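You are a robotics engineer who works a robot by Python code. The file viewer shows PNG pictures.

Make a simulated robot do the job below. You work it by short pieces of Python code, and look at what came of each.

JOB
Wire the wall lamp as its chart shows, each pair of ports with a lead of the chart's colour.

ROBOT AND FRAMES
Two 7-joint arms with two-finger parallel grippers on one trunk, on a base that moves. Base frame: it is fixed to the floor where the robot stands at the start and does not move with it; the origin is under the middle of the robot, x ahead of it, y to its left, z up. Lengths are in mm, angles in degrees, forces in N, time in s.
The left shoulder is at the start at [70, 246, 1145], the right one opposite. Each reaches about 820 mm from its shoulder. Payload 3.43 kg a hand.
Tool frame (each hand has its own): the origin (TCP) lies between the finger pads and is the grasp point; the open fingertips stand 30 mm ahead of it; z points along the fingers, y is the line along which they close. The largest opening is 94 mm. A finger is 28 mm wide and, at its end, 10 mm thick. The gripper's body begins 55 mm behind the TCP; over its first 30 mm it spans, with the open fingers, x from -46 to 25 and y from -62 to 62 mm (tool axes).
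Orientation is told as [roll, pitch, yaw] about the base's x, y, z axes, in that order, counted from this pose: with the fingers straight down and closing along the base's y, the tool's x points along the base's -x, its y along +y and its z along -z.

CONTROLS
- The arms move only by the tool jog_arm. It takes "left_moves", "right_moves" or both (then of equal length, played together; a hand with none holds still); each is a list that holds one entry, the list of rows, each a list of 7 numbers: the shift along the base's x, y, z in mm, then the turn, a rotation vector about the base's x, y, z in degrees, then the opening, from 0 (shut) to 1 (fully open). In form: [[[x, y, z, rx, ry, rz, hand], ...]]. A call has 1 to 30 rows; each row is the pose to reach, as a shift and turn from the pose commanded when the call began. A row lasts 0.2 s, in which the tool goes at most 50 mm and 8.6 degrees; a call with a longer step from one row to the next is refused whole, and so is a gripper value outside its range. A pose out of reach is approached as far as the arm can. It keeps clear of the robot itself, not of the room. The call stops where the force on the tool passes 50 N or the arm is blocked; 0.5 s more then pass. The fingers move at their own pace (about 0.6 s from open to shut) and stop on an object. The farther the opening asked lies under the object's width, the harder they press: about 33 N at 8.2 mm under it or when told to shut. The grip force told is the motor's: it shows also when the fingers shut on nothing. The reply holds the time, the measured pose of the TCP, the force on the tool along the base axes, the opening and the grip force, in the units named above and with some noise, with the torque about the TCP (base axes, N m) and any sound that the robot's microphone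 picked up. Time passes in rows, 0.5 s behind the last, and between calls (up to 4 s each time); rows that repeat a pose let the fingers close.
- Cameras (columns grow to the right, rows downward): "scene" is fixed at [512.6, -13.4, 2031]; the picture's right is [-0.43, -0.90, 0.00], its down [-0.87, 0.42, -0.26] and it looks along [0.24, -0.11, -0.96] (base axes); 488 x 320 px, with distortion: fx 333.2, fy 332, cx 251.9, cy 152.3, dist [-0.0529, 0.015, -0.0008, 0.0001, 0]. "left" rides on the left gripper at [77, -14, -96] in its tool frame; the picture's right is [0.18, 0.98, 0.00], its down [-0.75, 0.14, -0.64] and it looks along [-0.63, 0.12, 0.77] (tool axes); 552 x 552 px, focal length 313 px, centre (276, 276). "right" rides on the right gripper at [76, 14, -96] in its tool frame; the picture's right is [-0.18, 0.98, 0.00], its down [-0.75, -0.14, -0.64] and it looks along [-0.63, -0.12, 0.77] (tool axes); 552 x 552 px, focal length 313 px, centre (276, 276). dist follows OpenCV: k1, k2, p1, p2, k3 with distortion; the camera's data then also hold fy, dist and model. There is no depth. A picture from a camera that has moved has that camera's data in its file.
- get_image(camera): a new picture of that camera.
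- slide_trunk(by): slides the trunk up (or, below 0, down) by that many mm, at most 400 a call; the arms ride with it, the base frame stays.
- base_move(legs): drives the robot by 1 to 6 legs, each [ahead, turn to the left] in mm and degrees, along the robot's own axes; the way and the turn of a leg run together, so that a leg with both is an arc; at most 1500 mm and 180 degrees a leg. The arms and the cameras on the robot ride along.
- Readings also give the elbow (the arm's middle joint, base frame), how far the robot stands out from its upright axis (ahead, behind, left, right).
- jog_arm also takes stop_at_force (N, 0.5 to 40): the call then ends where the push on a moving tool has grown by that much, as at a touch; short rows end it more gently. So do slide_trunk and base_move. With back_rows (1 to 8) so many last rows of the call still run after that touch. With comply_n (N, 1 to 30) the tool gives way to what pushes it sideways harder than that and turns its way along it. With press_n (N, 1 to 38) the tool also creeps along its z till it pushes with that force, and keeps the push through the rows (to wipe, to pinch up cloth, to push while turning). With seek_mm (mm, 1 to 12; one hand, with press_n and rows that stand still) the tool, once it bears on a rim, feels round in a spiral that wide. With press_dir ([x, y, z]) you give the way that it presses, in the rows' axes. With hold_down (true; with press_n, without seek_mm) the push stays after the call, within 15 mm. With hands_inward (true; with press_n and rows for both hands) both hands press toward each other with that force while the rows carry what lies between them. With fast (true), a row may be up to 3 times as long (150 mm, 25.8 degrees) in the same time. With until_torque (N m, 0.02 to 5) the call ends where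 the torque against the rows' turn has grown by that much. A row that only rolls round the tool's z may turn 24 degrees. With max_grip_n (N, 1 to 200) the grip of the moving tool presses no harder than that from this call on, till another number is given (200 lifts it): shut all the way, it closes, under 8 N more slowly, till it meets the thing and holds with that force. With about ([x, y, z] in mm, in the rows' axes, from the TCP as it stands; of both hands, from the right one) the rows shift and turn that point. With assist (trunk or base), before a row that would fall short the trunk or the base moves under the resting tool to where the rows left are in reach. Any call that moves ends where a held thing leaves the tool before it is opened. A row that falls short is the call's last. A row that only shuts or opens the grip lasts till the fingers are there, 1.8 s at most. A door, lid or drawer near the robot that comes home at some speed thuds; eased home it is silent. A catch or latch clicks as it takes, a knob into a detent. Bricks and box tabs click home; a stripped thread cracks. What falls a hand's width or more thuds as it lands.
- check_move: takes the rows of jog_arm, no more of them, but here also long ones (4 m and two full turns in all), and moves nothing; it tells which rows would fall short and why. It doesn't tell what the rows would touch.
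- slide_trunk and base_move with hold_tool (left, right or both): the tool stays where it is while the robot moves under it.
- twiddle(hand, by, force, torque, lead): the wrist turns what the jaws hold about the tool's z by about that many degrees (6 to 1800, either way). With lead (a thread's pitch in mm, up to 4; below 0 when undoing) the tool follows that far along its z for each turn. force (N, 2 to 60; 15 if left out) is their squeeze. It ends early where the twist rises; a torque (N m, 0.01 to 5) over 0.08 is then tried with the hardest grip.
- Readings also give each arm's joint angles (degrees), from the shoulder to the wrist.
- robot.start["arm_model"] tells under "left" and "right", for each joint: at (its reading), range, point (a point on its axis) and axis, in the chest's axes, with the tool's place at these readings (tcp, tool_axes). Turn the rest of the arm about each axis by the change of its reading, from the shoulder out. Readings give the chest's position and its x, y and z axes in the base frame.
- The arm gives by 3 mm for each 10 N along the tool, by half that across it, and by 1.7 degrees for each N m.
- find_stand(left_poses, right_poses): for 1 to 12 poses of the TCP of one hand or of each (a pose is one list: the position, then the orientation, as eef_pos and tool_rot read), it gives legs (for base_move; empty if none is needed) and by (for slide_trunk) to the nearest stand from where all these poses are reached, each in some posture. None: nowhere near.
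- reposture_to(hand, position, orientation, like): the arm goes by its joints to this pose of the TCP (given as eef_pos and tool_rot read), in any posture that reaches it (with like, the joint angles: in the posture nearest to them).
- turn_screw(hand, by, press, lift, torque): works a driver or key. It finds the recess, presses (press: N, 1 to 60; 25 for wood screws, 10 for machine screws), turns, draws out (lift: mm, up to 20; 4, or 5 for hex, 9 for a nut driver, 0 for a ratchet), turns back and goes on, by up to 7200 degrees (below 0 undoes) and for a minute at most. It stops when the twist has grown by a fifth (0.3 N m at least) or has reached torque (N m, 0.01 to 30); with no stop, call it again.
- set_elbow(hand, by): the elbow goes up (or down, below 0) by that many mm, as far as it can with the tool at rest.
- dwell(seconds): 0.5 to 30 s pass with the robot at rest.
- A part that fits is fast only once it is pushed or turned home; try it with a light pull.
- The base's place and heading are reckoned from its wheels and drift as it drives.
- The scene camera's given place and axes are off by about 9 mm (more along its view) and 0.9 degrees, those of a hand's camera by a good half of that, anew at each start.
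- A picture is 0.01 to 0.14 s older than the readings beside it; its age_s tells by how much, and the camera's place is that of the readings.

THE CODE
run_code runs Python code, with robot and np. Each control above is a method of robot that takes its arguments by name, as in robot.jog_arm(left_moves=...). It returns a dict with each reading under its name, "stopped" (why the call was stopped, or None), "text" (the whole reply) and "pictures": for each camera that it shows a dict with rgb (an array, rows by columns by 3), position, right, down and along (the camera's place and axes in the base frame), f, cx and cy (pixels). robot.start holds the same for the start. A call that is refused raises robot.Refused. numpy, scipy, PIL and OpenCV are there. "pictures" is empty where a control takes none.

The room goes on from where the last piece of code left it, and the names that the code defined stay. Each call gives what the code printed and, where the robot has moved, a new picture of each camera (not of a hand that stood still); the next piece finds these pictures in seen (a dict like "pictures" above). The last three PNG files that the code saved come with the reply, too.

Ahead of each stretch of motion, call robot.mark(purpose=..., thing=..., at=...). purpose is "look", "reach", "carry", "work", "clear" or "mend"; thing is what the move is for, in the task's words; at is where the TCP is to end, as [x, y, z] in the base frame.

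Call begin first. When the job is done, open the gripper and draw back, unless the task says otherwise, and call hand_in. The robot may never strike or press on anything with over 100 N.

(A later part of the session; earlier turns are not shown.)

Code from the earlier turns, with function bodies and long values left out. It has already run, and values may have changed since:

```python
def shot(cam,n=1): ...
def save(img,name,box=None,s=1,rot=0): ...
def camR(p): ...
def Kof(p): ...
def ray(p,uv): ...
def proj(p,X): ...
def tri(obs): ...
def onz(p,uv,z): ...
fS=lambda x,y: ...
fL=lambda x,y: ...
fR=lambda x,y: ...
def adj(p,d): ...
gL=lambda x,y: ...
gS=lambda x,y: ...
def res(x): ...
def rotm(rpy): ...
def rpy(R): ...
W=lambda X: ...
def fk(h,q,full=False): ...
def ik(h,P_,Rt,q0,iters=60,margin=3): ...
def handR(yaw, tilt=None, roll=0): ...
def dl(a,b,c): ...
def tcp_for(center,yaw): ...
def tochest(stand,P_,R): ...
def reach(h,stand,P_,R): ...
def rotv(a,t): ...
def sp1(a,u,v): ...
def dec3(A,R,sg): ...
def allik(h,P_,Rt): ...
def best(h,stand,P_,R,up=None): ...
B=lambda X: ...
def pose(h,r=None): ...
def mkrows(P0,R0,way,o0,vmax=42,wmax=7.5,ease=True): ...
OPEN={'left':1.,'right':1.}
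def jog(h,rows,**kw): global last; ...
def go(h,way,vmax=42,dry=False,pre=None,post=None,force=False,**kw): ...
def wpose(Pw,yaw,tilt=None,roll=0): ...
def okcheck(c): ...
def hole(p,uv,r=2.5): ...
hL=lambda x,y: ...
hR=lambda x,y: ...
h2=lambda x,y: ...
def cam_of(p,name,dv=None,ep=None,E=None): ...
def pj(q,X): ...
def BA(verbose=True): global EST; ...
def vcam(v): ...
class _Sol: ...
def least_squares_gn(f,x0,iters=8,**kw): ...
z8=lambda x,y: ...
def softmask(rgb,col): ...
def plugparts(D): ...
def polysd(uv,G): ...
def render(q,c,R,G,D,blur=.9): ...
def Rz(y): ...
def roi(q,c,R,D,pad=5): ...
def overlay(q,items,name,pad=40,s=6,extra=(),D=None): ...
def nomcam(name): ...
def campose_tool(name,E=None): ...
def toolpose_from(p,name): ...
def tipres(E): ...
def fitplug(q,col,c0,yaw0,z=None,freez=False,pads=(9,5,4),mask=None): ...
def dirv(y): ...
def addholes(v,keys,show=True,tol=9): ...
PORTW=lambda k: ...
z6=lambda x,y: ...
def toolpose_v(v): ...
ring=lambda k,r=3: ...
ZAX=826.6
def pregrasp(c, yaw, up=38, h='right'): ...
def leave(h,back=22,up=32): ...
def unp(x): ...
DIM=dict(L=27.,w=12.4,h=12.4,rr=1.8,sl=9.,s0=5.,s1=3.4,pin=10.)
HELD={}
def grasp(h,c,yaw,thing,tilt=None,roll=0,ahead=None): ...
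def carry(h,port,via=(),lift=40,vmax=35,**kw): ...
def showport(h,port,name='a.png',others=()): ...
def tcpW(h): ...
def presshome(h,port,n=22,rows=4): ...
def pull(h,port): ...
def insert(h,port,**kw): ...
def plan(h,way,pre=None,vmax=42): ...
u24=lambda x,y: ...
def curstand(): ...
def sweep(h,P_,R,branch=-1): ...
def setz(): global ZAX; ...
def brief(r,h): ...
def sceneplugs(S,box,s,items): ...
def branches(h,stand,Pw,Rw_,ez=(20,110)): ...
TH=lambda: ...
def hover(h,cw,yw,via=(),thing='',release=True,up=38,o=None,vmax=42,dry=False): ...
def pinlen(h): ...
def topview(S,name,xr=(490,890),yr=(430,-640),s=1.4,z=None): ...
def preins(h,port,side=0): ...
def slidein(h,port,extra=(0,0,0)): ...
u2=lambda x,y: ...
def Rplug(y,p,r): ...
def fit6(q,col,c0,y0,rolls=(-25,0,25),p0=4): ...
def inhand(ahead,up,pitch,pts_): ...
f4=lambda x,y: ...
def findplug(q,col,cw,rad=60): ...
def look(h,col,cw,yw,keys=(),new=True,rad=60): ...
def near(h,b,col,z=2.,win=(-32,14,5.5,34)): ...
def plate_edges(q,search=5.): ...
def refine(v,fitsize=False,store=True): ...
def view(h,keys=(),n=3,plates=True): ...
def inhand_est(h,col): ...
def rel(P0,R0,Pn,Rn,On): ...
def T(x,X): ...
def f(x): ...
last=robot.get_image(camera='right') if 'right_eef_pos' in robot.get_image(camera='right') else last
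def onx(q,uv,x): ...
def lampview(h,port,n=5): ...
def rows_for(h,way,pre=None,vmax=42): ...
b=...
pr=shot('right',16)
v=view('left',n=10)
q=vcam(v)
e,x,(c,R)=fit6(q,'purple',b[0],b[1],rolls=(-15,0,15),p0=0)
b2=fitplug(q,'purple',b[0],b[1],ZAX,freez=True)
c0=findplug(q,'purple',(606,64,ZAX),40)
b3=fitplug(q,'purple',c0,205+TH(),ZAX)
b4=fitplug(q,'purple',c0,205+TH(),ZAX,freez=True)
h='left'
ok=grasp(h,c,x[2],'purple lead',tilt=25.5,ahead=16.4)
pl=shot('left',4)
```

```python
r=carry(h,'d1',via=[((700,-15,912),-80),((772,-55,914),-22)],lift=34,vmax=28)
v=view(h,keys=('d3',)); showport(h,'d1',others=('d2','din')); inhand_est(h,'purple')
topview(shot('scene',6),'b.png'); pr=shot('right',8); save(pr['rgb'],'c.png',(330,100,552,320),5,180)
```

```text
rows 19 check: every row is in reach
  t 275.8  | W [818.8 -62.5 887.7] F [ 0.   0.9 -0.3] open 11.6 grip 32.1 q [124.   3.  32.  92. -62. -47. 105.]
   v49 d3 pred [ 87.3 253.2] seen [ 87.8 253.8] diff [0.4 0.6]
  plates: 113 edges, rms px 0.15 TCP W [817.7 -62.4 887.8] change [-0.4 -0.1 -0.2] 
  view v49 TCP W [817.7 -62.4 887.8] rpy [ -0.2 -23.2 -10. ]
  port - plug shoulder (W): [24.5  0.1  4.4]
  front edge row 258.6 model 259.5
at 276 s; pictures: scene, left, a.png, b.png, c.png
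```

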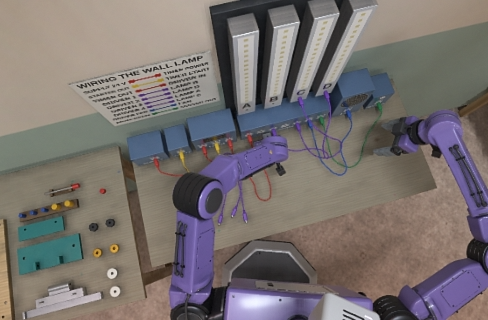

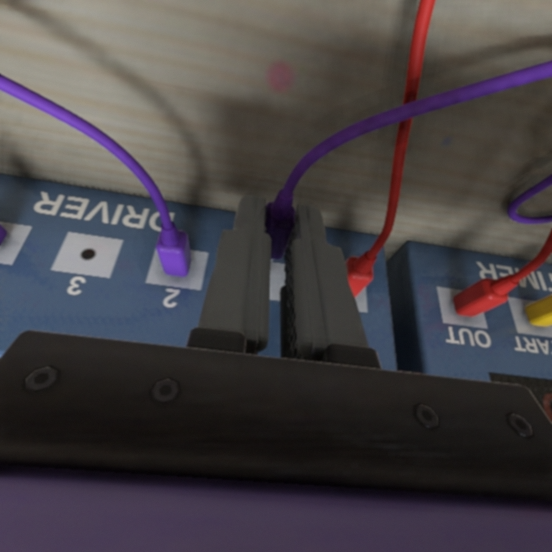

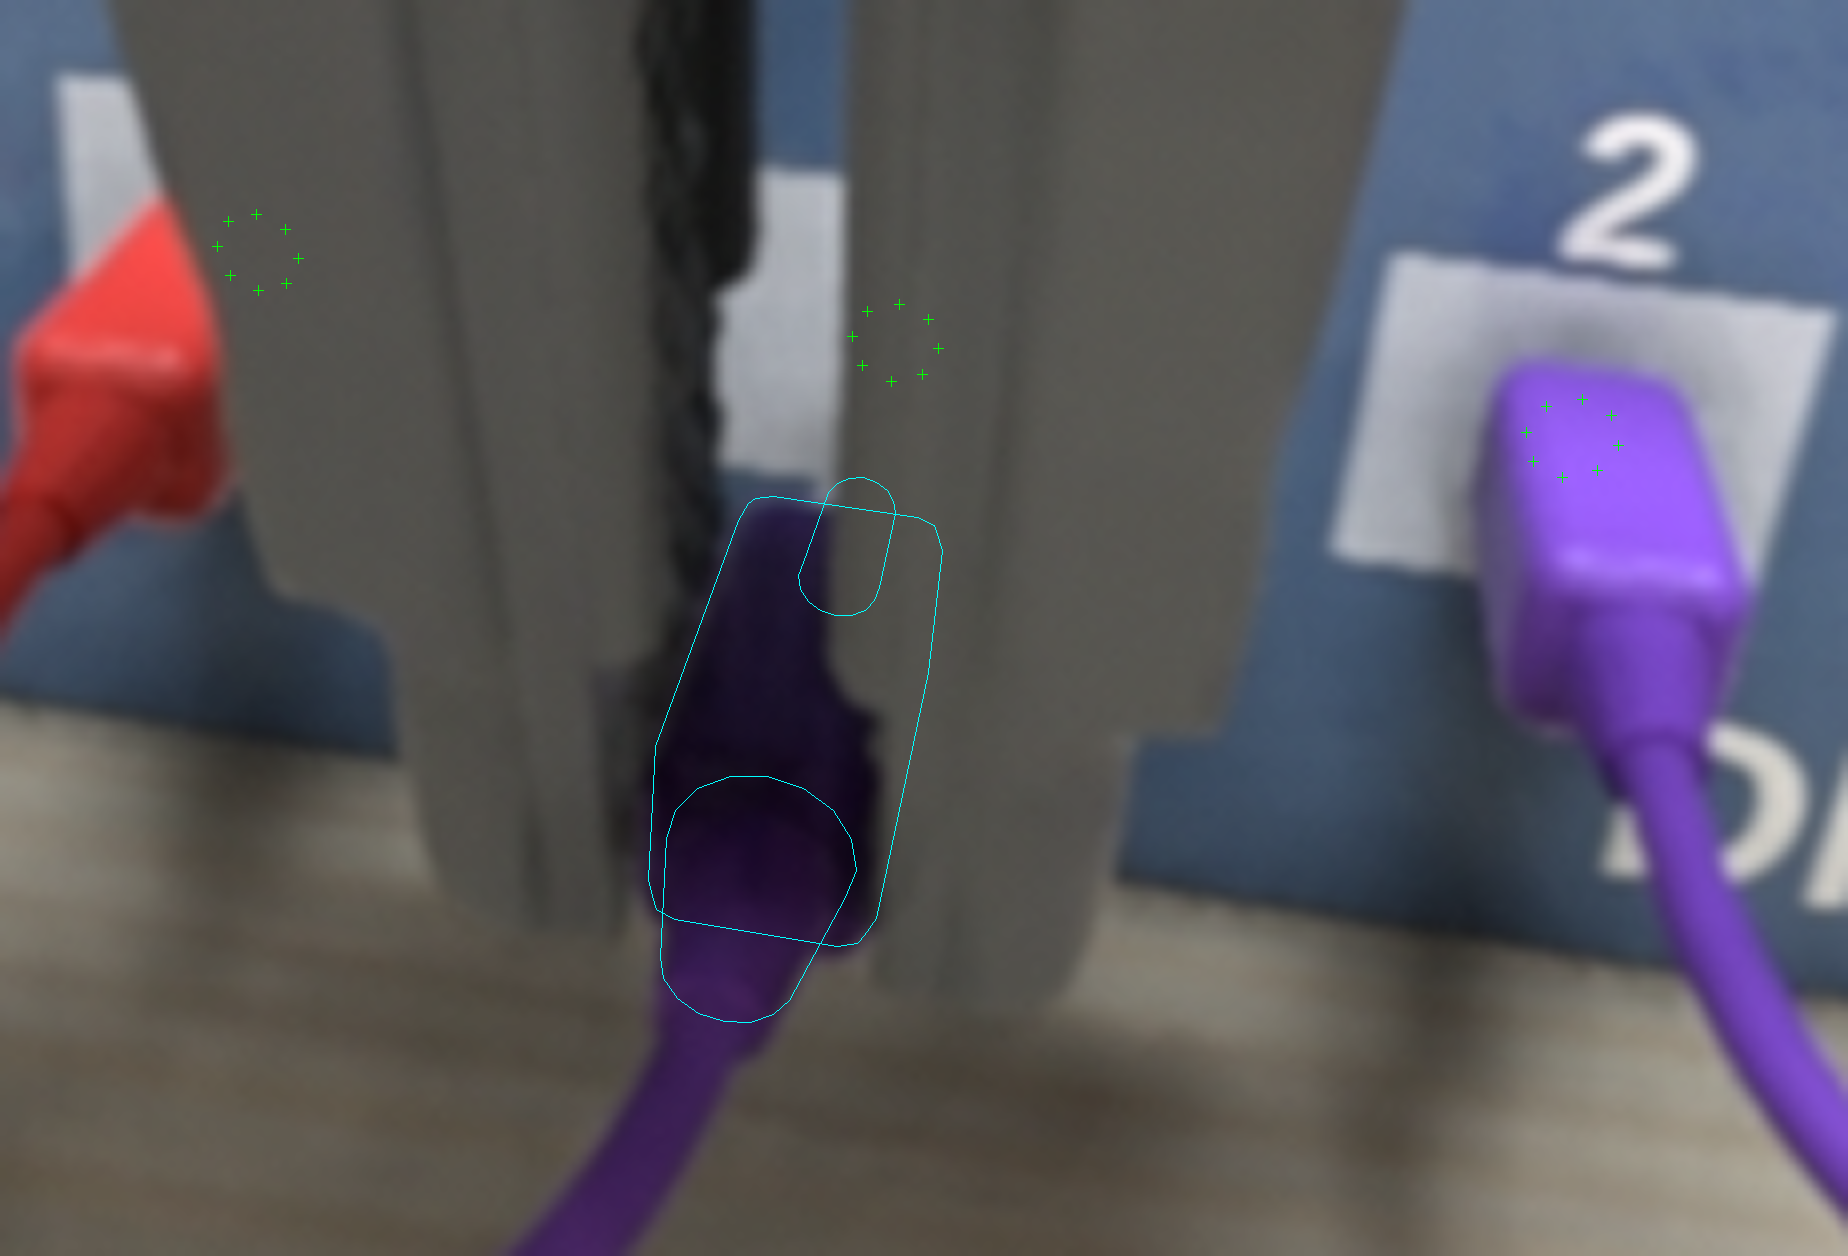

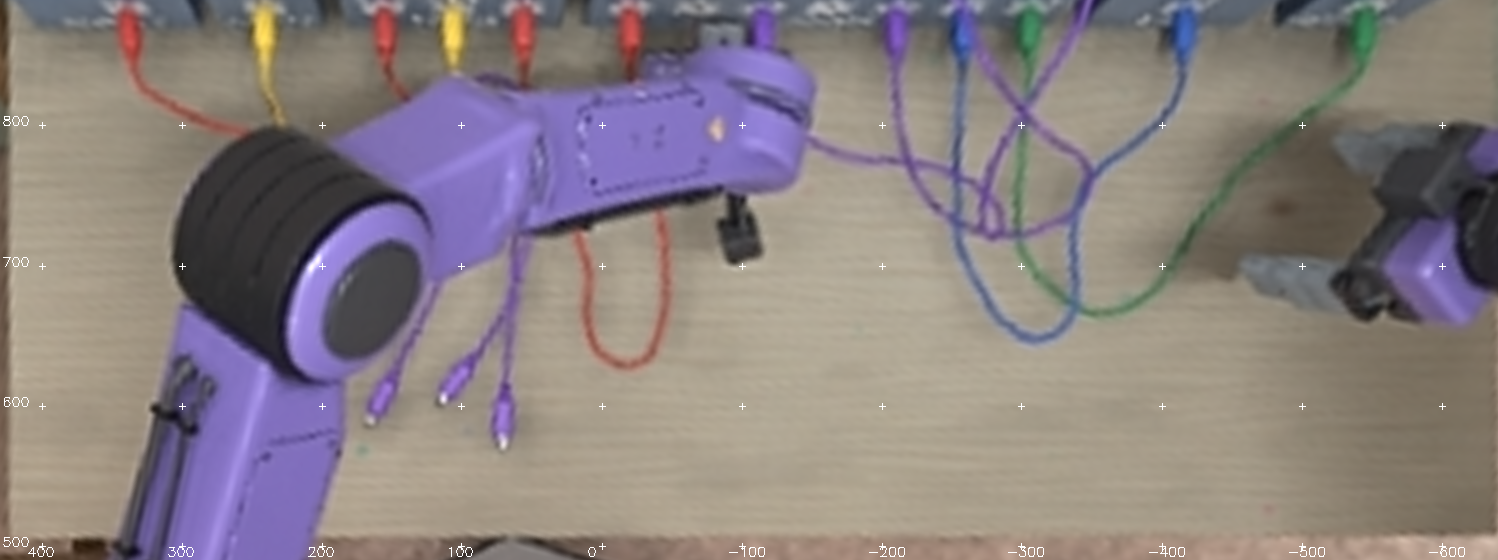

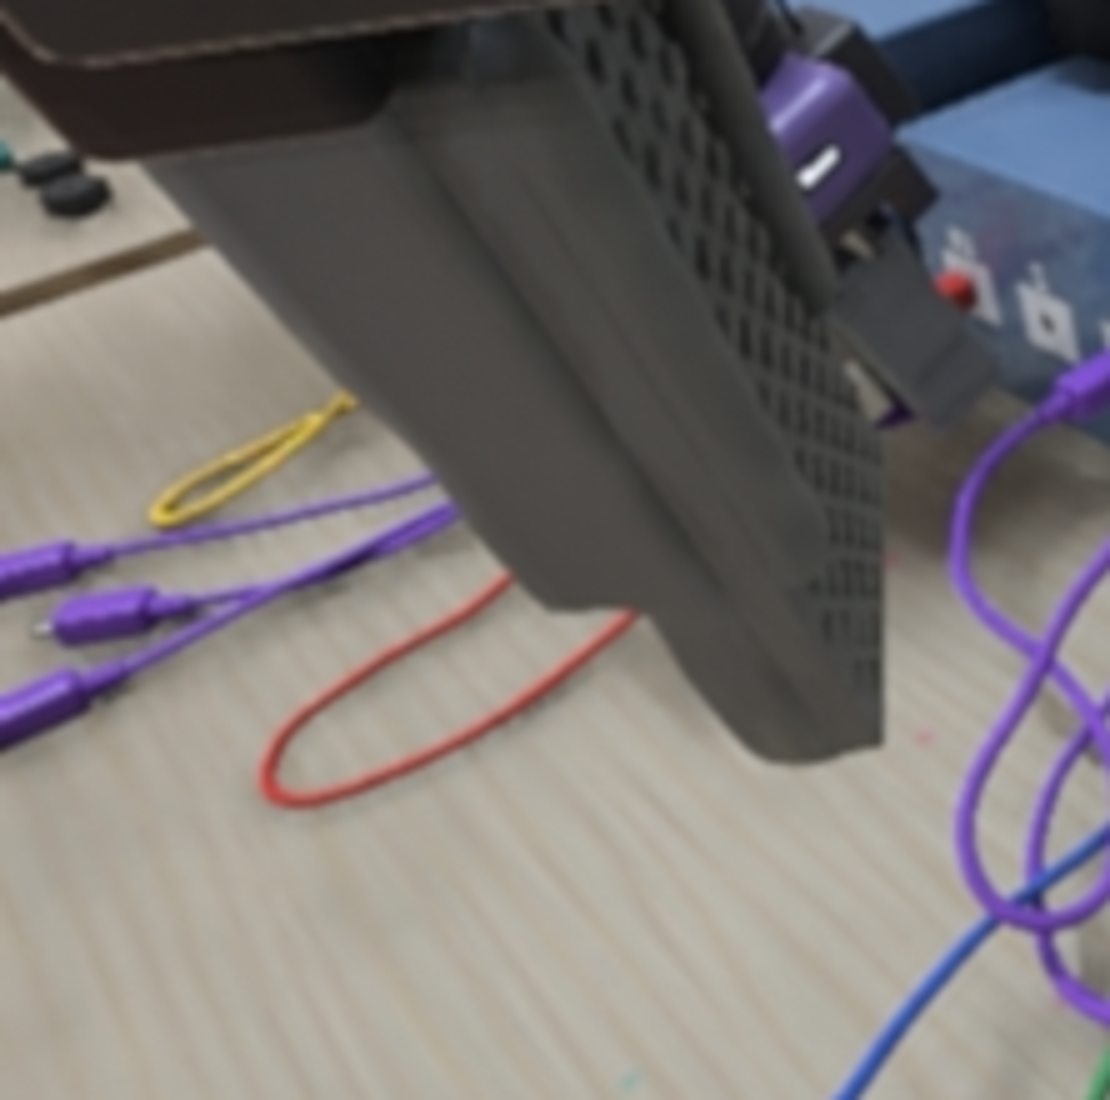

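```python
qt=dict(campose_tool('left')); qt['rgb']=pl['rgb']; Rh=handR(0)
def inpose(a,u,p): 
    return Rh.T@np.array([a-13.5,0,-u]), Rh.T@Rplug(0,p,0)
for nm,(a_,u_,p_) in (('a.png',(28.8,26.9,0)),('b.png',(27.0,26.9,-2)),('c.png',(27.0,27.8,-4))):
    overlay(qt,[inpose(a_,u_,p_)],nm,20,10)
```

```text
at 276 s; pictures: a.png, b.png, c.png
```

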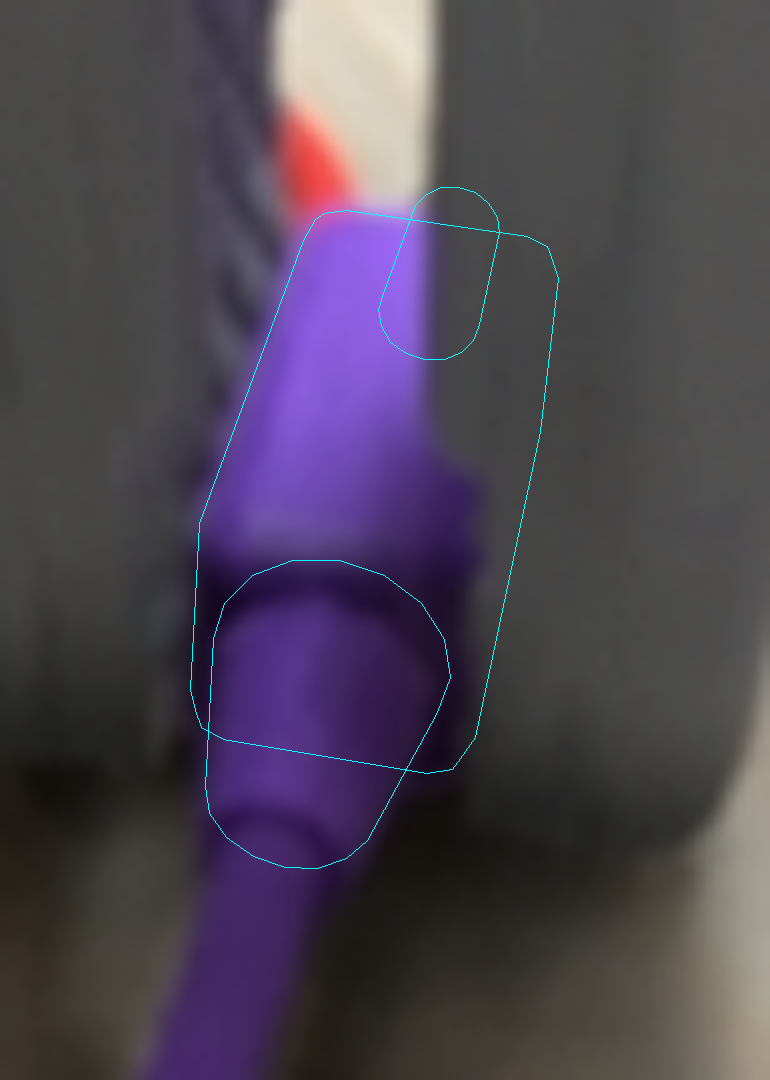

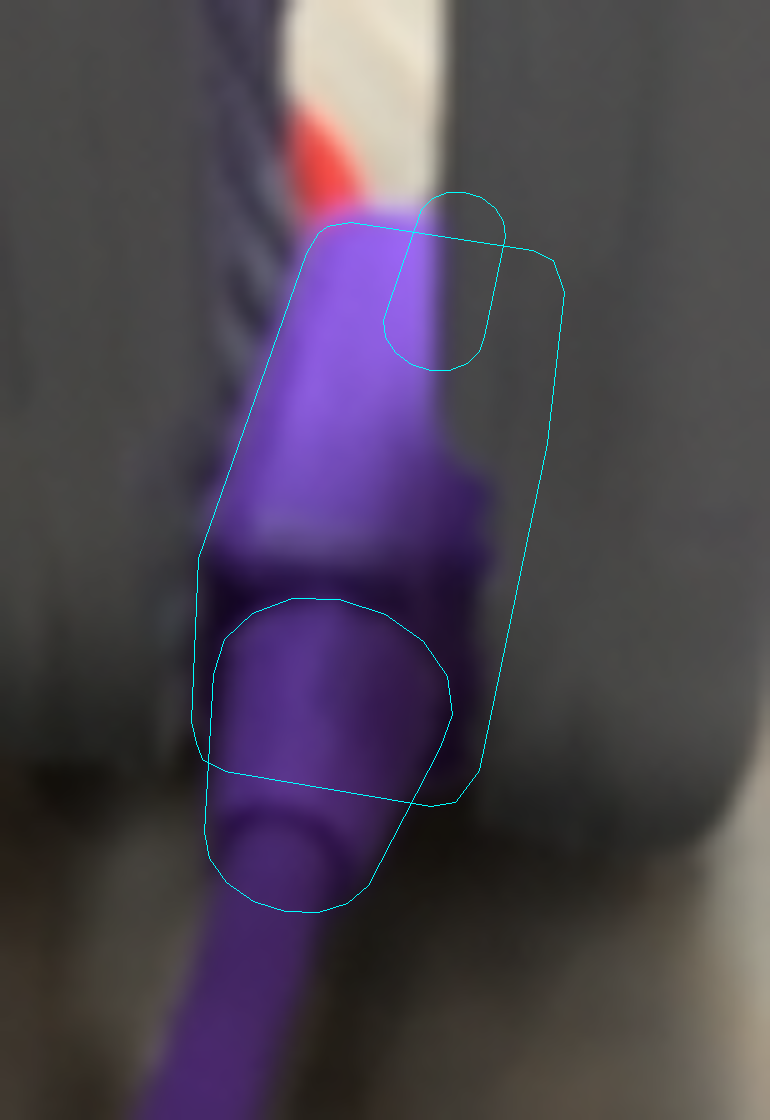

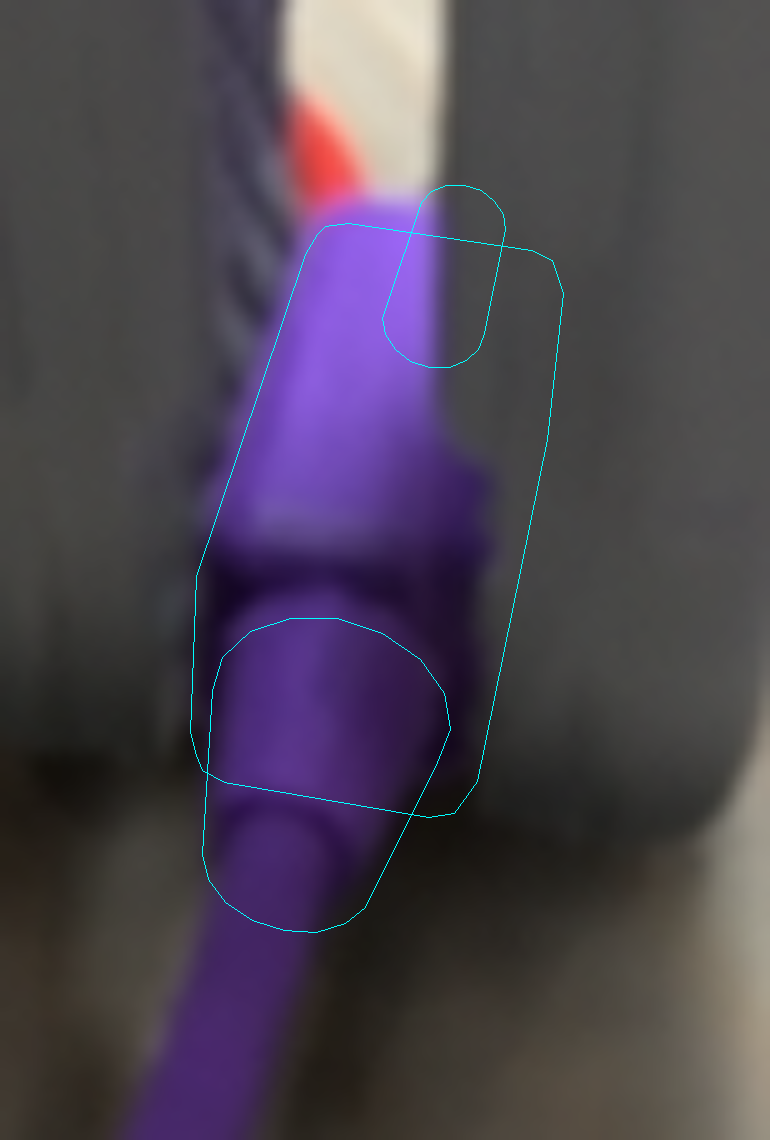

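```python
HELD[h].update(ahead=27.3,up=28.0,tilt=20.5)
ok=insert(h,'d1')
v=view(h,keys=('d3',)); showport(h,'d1'); topview(shot('scene',6),'b.png')
```

```text
t 278.7 STOP stopped in row 10 (left hand): the force on the tool changed by as much as was asked; the comma | W [838.2 -63.4 895.1] F [-1.6  1.2 -2.5] open 11.6 grip 33.4 q [121.   5.  34.  85. -55. -52.  96.]
  from home [-4.8 -1.2  1.3]
  t 279.8  | W [844.2 -61.9 893.3] F [-11.6   2.3  -4.7] open 11.6 grip 33.3 q [120.   6.  34.  83. -53. -53.  94.]
  from home [ 0.   0.5 -0.2]
NO SNAP
   v50 d3 pred [ 69.3 221.2] seen [ 70.3 223.4] diff [0.9 2.3]
  plates: 76 edges, rms px 0.16 TCP W [842.6 -62.4 892.8] change [-1.2 -0.  -0.4] 
  view v50 TCP W [842.6 -62.4 892.8] rpy [  0.2 -19.   -9.9]
  port - plug shoulder (W): [ 3.2 -0.2  2.4]
at 280 s; pictures: scene, left, a.png, b.png
```

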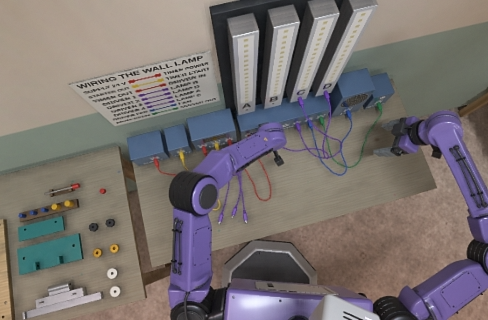

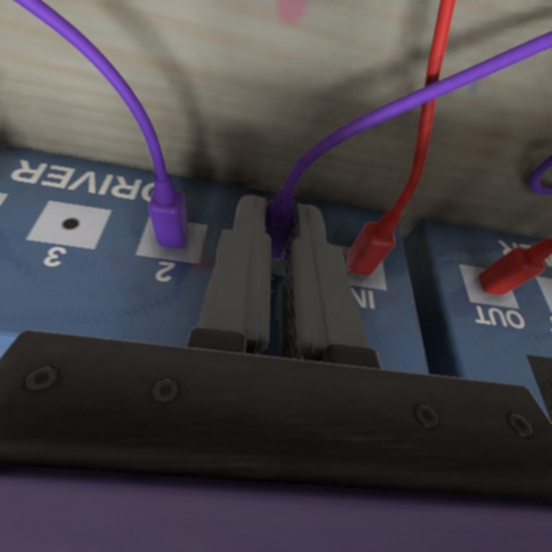

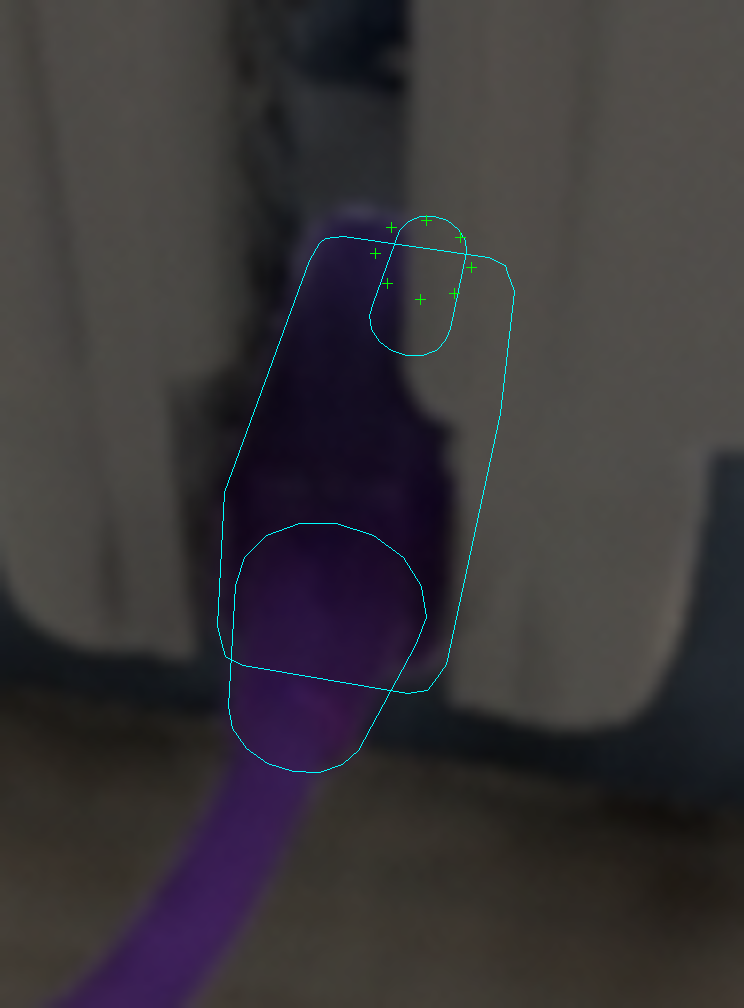

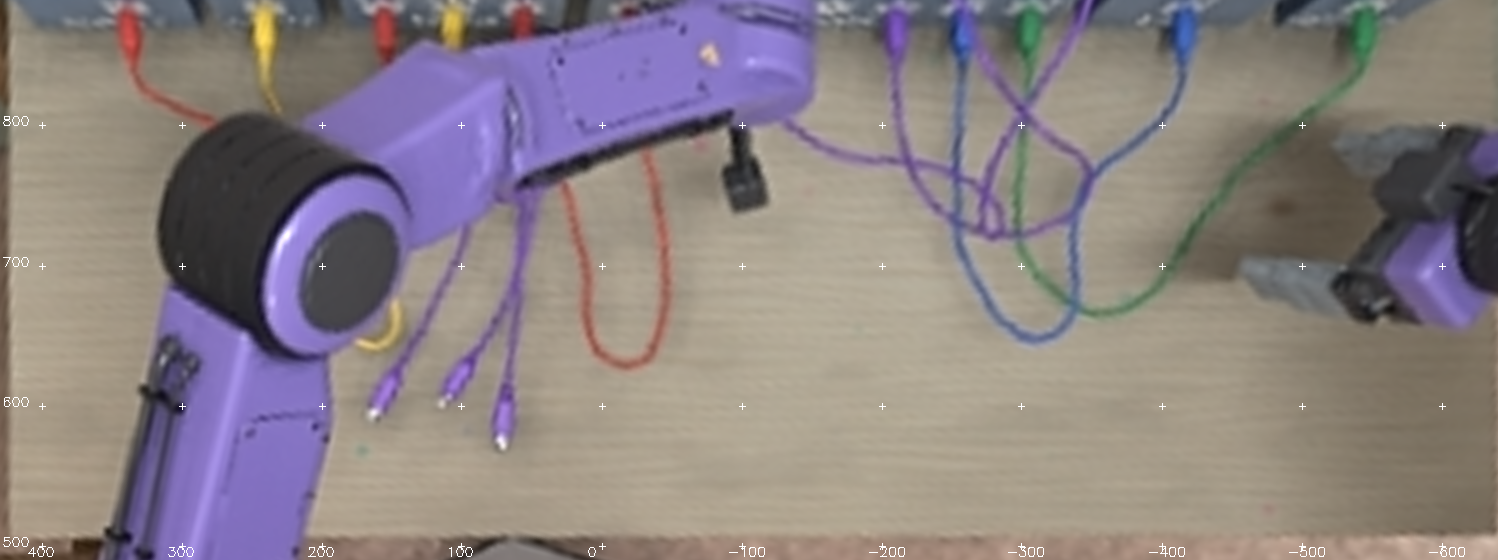

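```python
print(last['text'][-400:]); print(last['left_ft_torque'],last['left_contact_force'])
pr=shot('right',10); save(pr['rgb'],'c.png',(325,215,385,285),14,180)
sn=presshome(h,'d1',n=28,rows=5); print(sn,last['left_ft_torque'])
v=view(h,keys=('d3',)); HELD[h].update(ahead=28.6,up=26.9); showport(h,'d1')
pr=shot('right',10); save(pr['rgb'],'b.png',(325,215,385,285),14,180)
```

```text
.5, -13.1]
right_elbow: [222.5, -532.9, 1192.9]
left joints allow a turn about the tool's z of: [280.0, -110.0]
trunk travel left (down, up): [-723.0, 117.0]
robot x, y, heading: [243.9, -0.3, -29.2]
stands out: [630.0, 272.0, 329.0, 543.0]
chest position: [244.1, 0.6, 1142.4]
chest axes: [[0.87, -0.4931, 0.0013], [0.4931, 0.87, 0.0004], [-0.0013, 0.0002, 1.0]]
stops so far: 1, the hardest at 90 N
[0.18, 0.48, 0.1] [-11.0, 4.3, -4.7]
  t 281.0  | W [847.2 -62.5 894. ] F [-24.6   2.6  -4.9] open 11.6 grip 32.8 q [118.   6.  35.  81. -52. -54.  92.]
   > heard: snap
  from home [3.6 0.2 0.2]
True [0.22, 0.63, 0.06]
   v51 d3 pred [ 67.2 216.9] seen [ 66.7 218.6] diff [-0.5  1.8]
  plates: 70 edges, rms px 0.12 TCP W [846.7 -62.4 892.9] change [-0.6  0.3 -0.7] 
  view v51 TCP W [846.7 -62.4 892.9] rpy [  0.4 -18.5 -10.1]
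  port - plug shoulder (W): [-2.  -0.2  1.6]
at 281 s; pictures: scene, left, c.png, a.png, b.png
```

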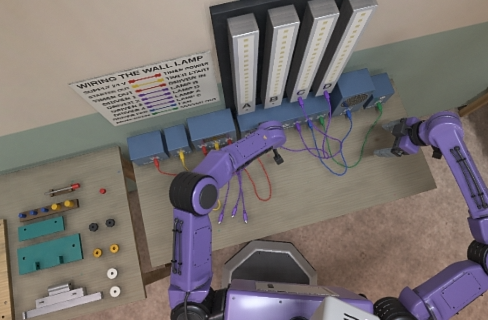

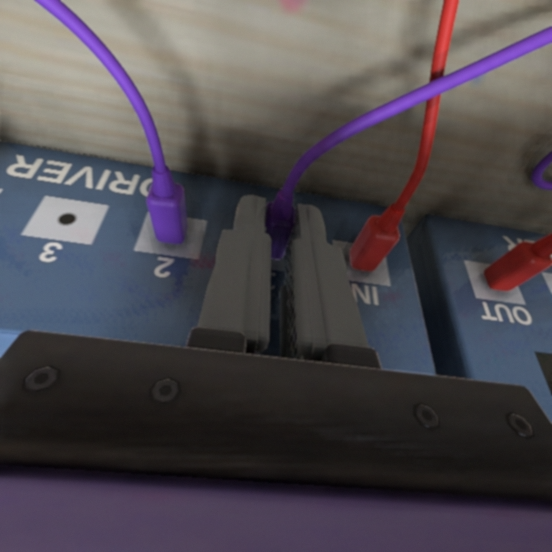

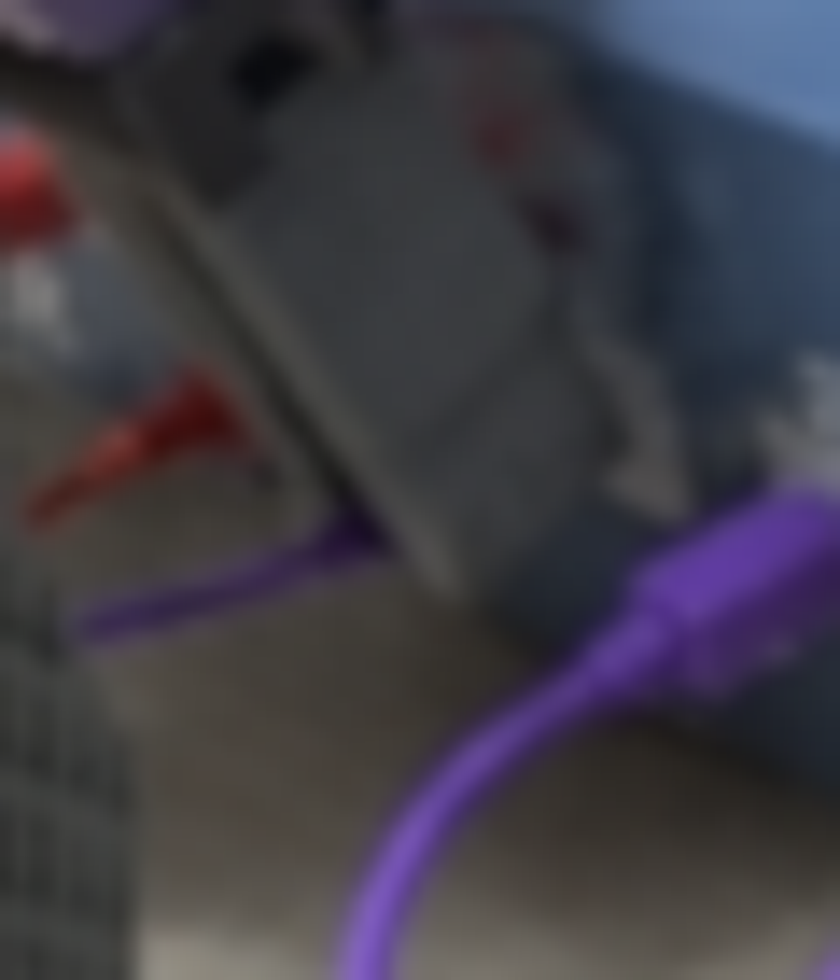

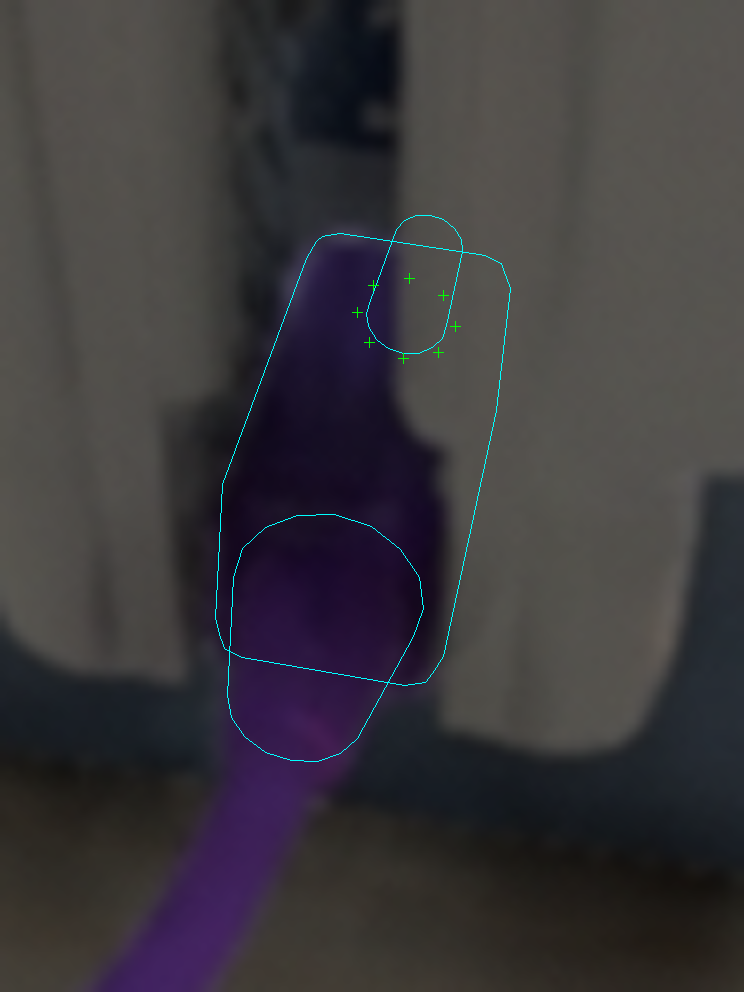

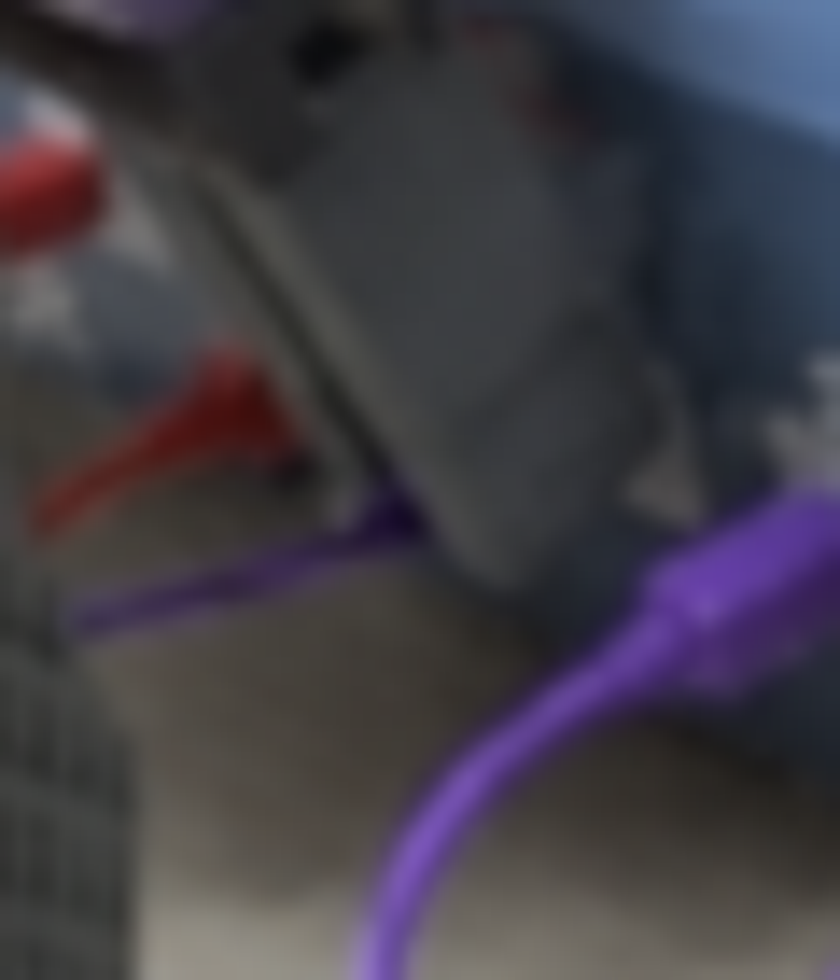

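```python
ok=pull(h,'d1'); print(ok)
v=view(h,keys=('d3',)); showport(h,'d1'); topview(shot('scene',12),'b.png',xr=(540,880),yr=(300,-140),s=3.2)
```

```text
t 283.0 STOP stopped in row 7 (left hand): the force on the tool changed by as much as was asked; the comman | W [846.8 -61.5 893.6] F [-0.6  1.9 -1.9] open 11.6 grip 32.8 q [120.   5.  34.  83. -54. -52.  95.]
  after pull: moved [-0.4 -0.  -0.6] F [-0.6  1.9 -1.9]
True
   v52 d3 pred [ 67.  215.7] seen [ 66.6 217.8] diff [-0.4  2.2]
  plates: 75 edges, rms px 0.14 TCP W [846.1 -62.4 892.3] change [-0.8  0.3 -0.7] 
  view v52 TCP W [846.1 -62.4 892.3] rpy [  0.2 -19.8  -9.9]
  port - plug shoulder (W): [-2.1 -0.2  1.6]
at 283 s; pictures: scene, right, a.png, b.png
```

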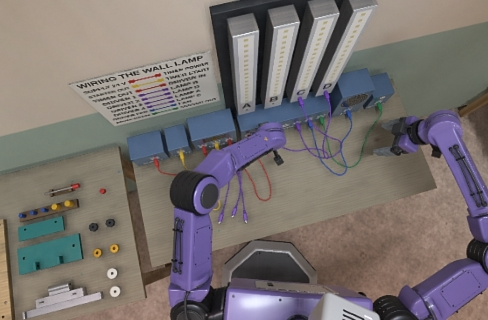

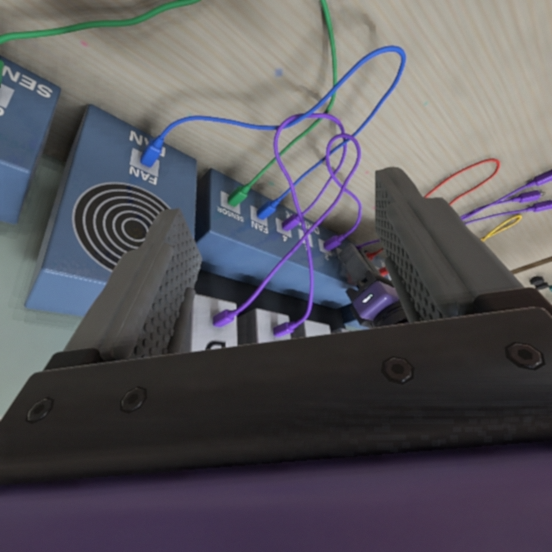

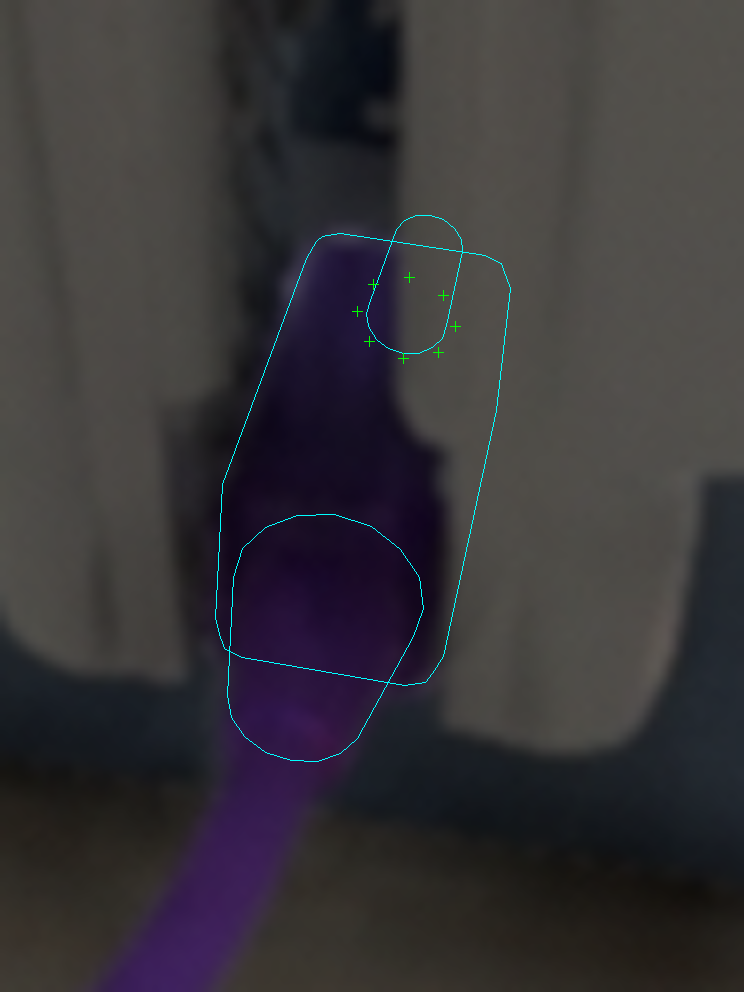

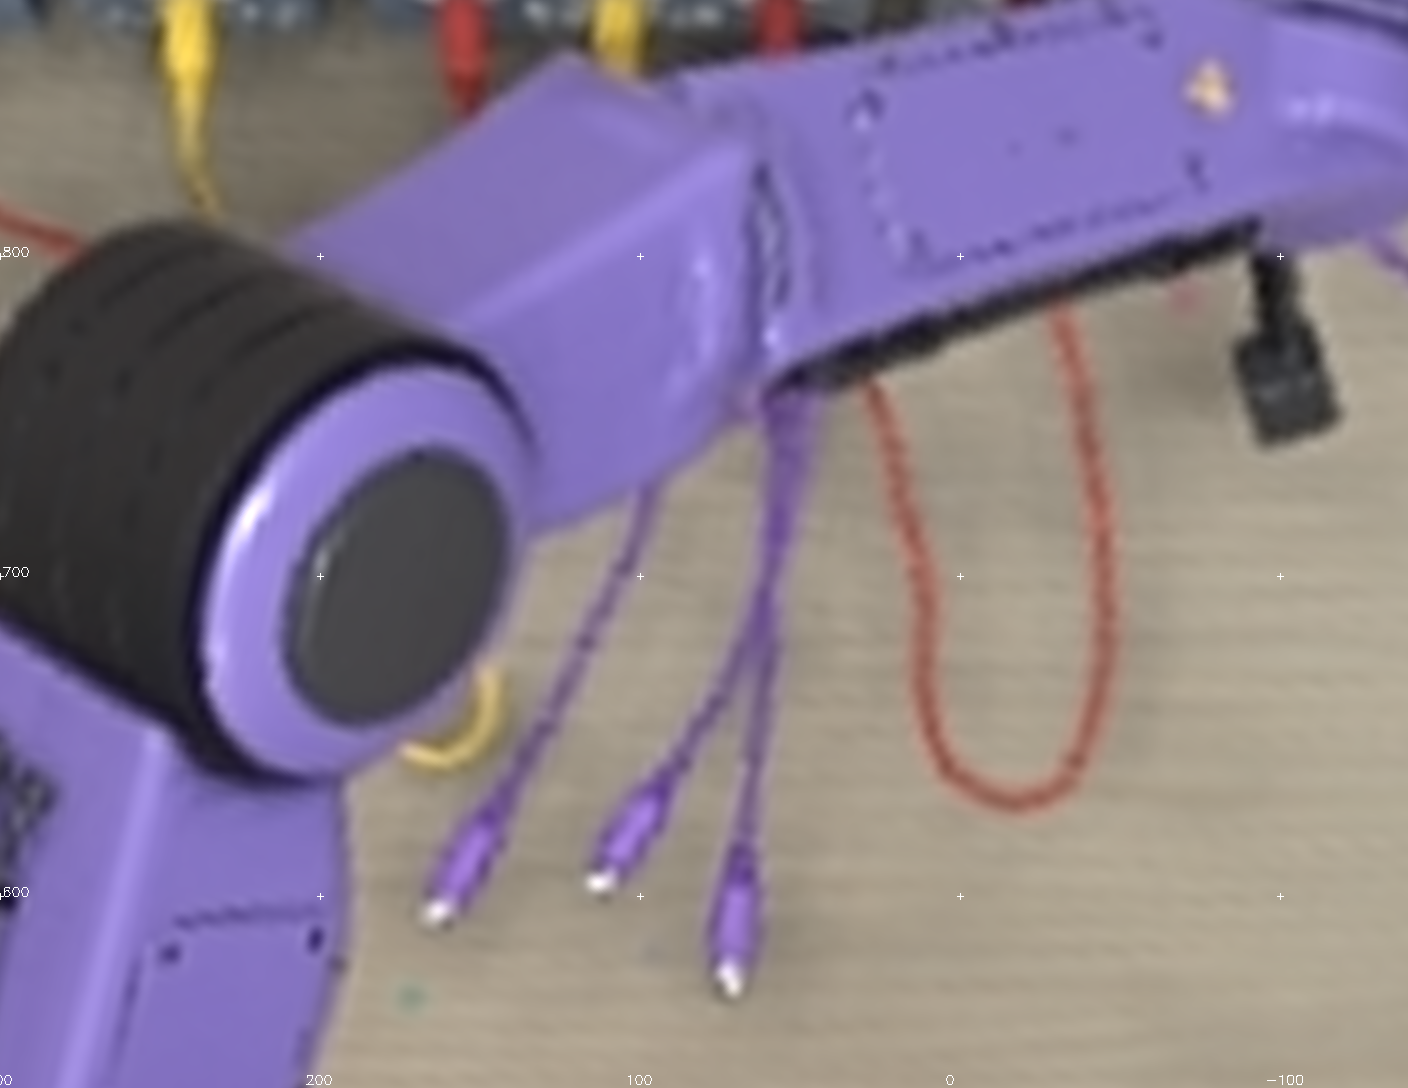

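```python
cw=np.array([593,70,ZAX]); yw=-183
via=[((745,-50,950),-40),((665,10,950),-112)]
hover('left',cw,yw,via=via,thing='purple lead',dry=True)
sweep('left',*pregrasp(B(cw),yw+TH(),0,'left'))
H0=dict(HELD['left']); HELD['left']=dict(up=27,ahead=28.8,thing='purple lead')
for k in 'B':
    print(k); sweep('left',*preins('left',k))
HELD['left']=H0
print(last['left_joint angles'],last['left_elbow'])
pr=shot('right',16); save(pr['rgb'],'a.png',(440,150,552,250),11,180)
```

```text
rows 28 check: every row is in reach
    [ 137.   -3.   12.  120.   19.  -44. -146.] m 20 elbow [287. 225. 193.]
    [ 139.  -10.    9.  120.   32.  -46. -156.] m 13 elbow [279. 191. 194.]
    [ 140.  -17.    6.  120.   44.  -49. -164.] m 6 elbow [270. 157. 191.]
    [  24.   36.  142.  120.  -37. -162.  -30.] m 2 elbow [ 189.  403. -214.]
    [  30.   42.  135.  120.  -46. -145.  -42.] m 12 elbow [ 203.  424. -189.]
    [  38.   47.  126.  120.  -50. -133.  -50.] m 21 elbow [ 216.  440. -161.]
    [  47.   50.  115.  120.  -52. -122.  -56.] m 24 elbow [ 230.  452. -130.]
    [  58.   53.  104.  120.  -53. -113.  -61.] m 24 elbow [242. 459. -98.]
    [  71.   54.   91.  120.  -52. -104.  -66.] m 24 elbow [254. 462. -65.]
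    [ 83.  53.  78. 120. -51. -95. -71.] m 24 elbow [265. 460. -31.]
    [ 94.  51.  66. 120. -50. -87. -75.] m 24 elbow [275. 453.   2.]
    [104.  47.  55. 120. -47. -79. -80.] m 24 elbow [283. 441.  34.]
    [112.  42.  46. 120. -44. -72. -86.] m 24 elbow [290. 425.  65.]
    [118.  37.  39. 120. -39. -65. -92.] m 24 elbow [295. 405.  93.]
    [123.  31.  33. 120. -33. -59. -99.] m 24 elbow [299. 382. 119.]
    [ 127.   25.   28.  120.  -26.  -53. -107.] m 24 elbow [300. 355. 142.]
    [ 131.   18.   23.  120.  -17.  -49. -115.] m 24 elbow [299. 325. 161.]
    [ 133.   11.   19.  120.   -6.  -46. -125.] m 24 elbow [297. 293. 176.]
    [ 136.    4.   16.  120.    6.  -44. -136.] m 24 elbow [293. 260. 187.]
    [ -65.  140. -138.  120.  -41.  -68.  -89.] m 1 elbow [293. 416.  79.]
    [ -59.  146. -144.  120.  -36.  -62.  -95.] m 1 elbow [297. 394. 107.]
B
    [136.  -8.  27.  73. -21. -61.  79.] m 15 elbow [288. 194. 185.]
    [138. -12.  21.  73. -13. -58.  74.] m 11 elbow [279. 174. 189.]
    [139. -17.  16.  73.  -3. -56.  68.] m 6 elbow [270. 154. 190.]
    [141. -22.  10.  73.   7. -55.  61.] m 1 elbow [262. 133. 187.]
    [  65.   -0.  142.   73. -101. -147.  113.] m 5 elbow [ 342.  228. -100.]
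    [  68.    4.  136.   73.  -96. -143.  114.] m 11 elbow [348. 244. -87.]
    [  72.    7.  129.   73.  -91. -138.  115.] m 18 elbow [352. 259. -71.]
    [  76.   10.  122.   73.  -87. -133.  115.] m 25 elbow [355. 272. -53.]
    [  81.   12.  115.   73.  -84. -127.  114.] m 32 elbow [357. 283. -33.]
    [  86.   14.  108.   73.  -80. -122.  113.] m 37 elbow [357. 291. -12.]
    [  91.   16.  100.   73.  -76. -116.  112.] m 39 elbow [357. 296.   9.]
    [  96.   16.   93.   73.  -73. -110.  111.] m 39 elbow [355. 299.  32.]
    [ 101.   16.   85.   73.  -69. -104.  109.] m 39 elbow [351. 298.  54.]
    [106.  15.  78.  73. -65. -98. 107.] m 38 elbow [347. 295.  75.]
    [111.  14.  70.  73. -61. -92. 104.] m 37 elbow [341. 289.  96.]
    [116.  12.  63.  73. -56. -86. 102.] m 35 elbow [335. 280. 116.]
    [121.   9.  56.  73. -51. -81.  99.] m 32 elbow [328. 269. 134.]
    [125.   6.  49.  73. -46. -76.  95.] m 29 elbow [320. 256. 149.]
    [128.   3.  43.  73. -40. -71.  91.] m 26 elbow [311. 240. 163.]
    [132.  -1.  36.  73. -33. -66.  87.] m 22 elbow [302. 223. 174.]
    [134.  -5.  30.  73. -25. -63.  82.] m 18 elbow [293. 204. 182.]
[119.9, 5.1, 33.6, 83.0, -53.7, -52.3, 94.6] [662.8, 58.9, 1264.1]
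at 283 s; pictures: scene, a.png
```

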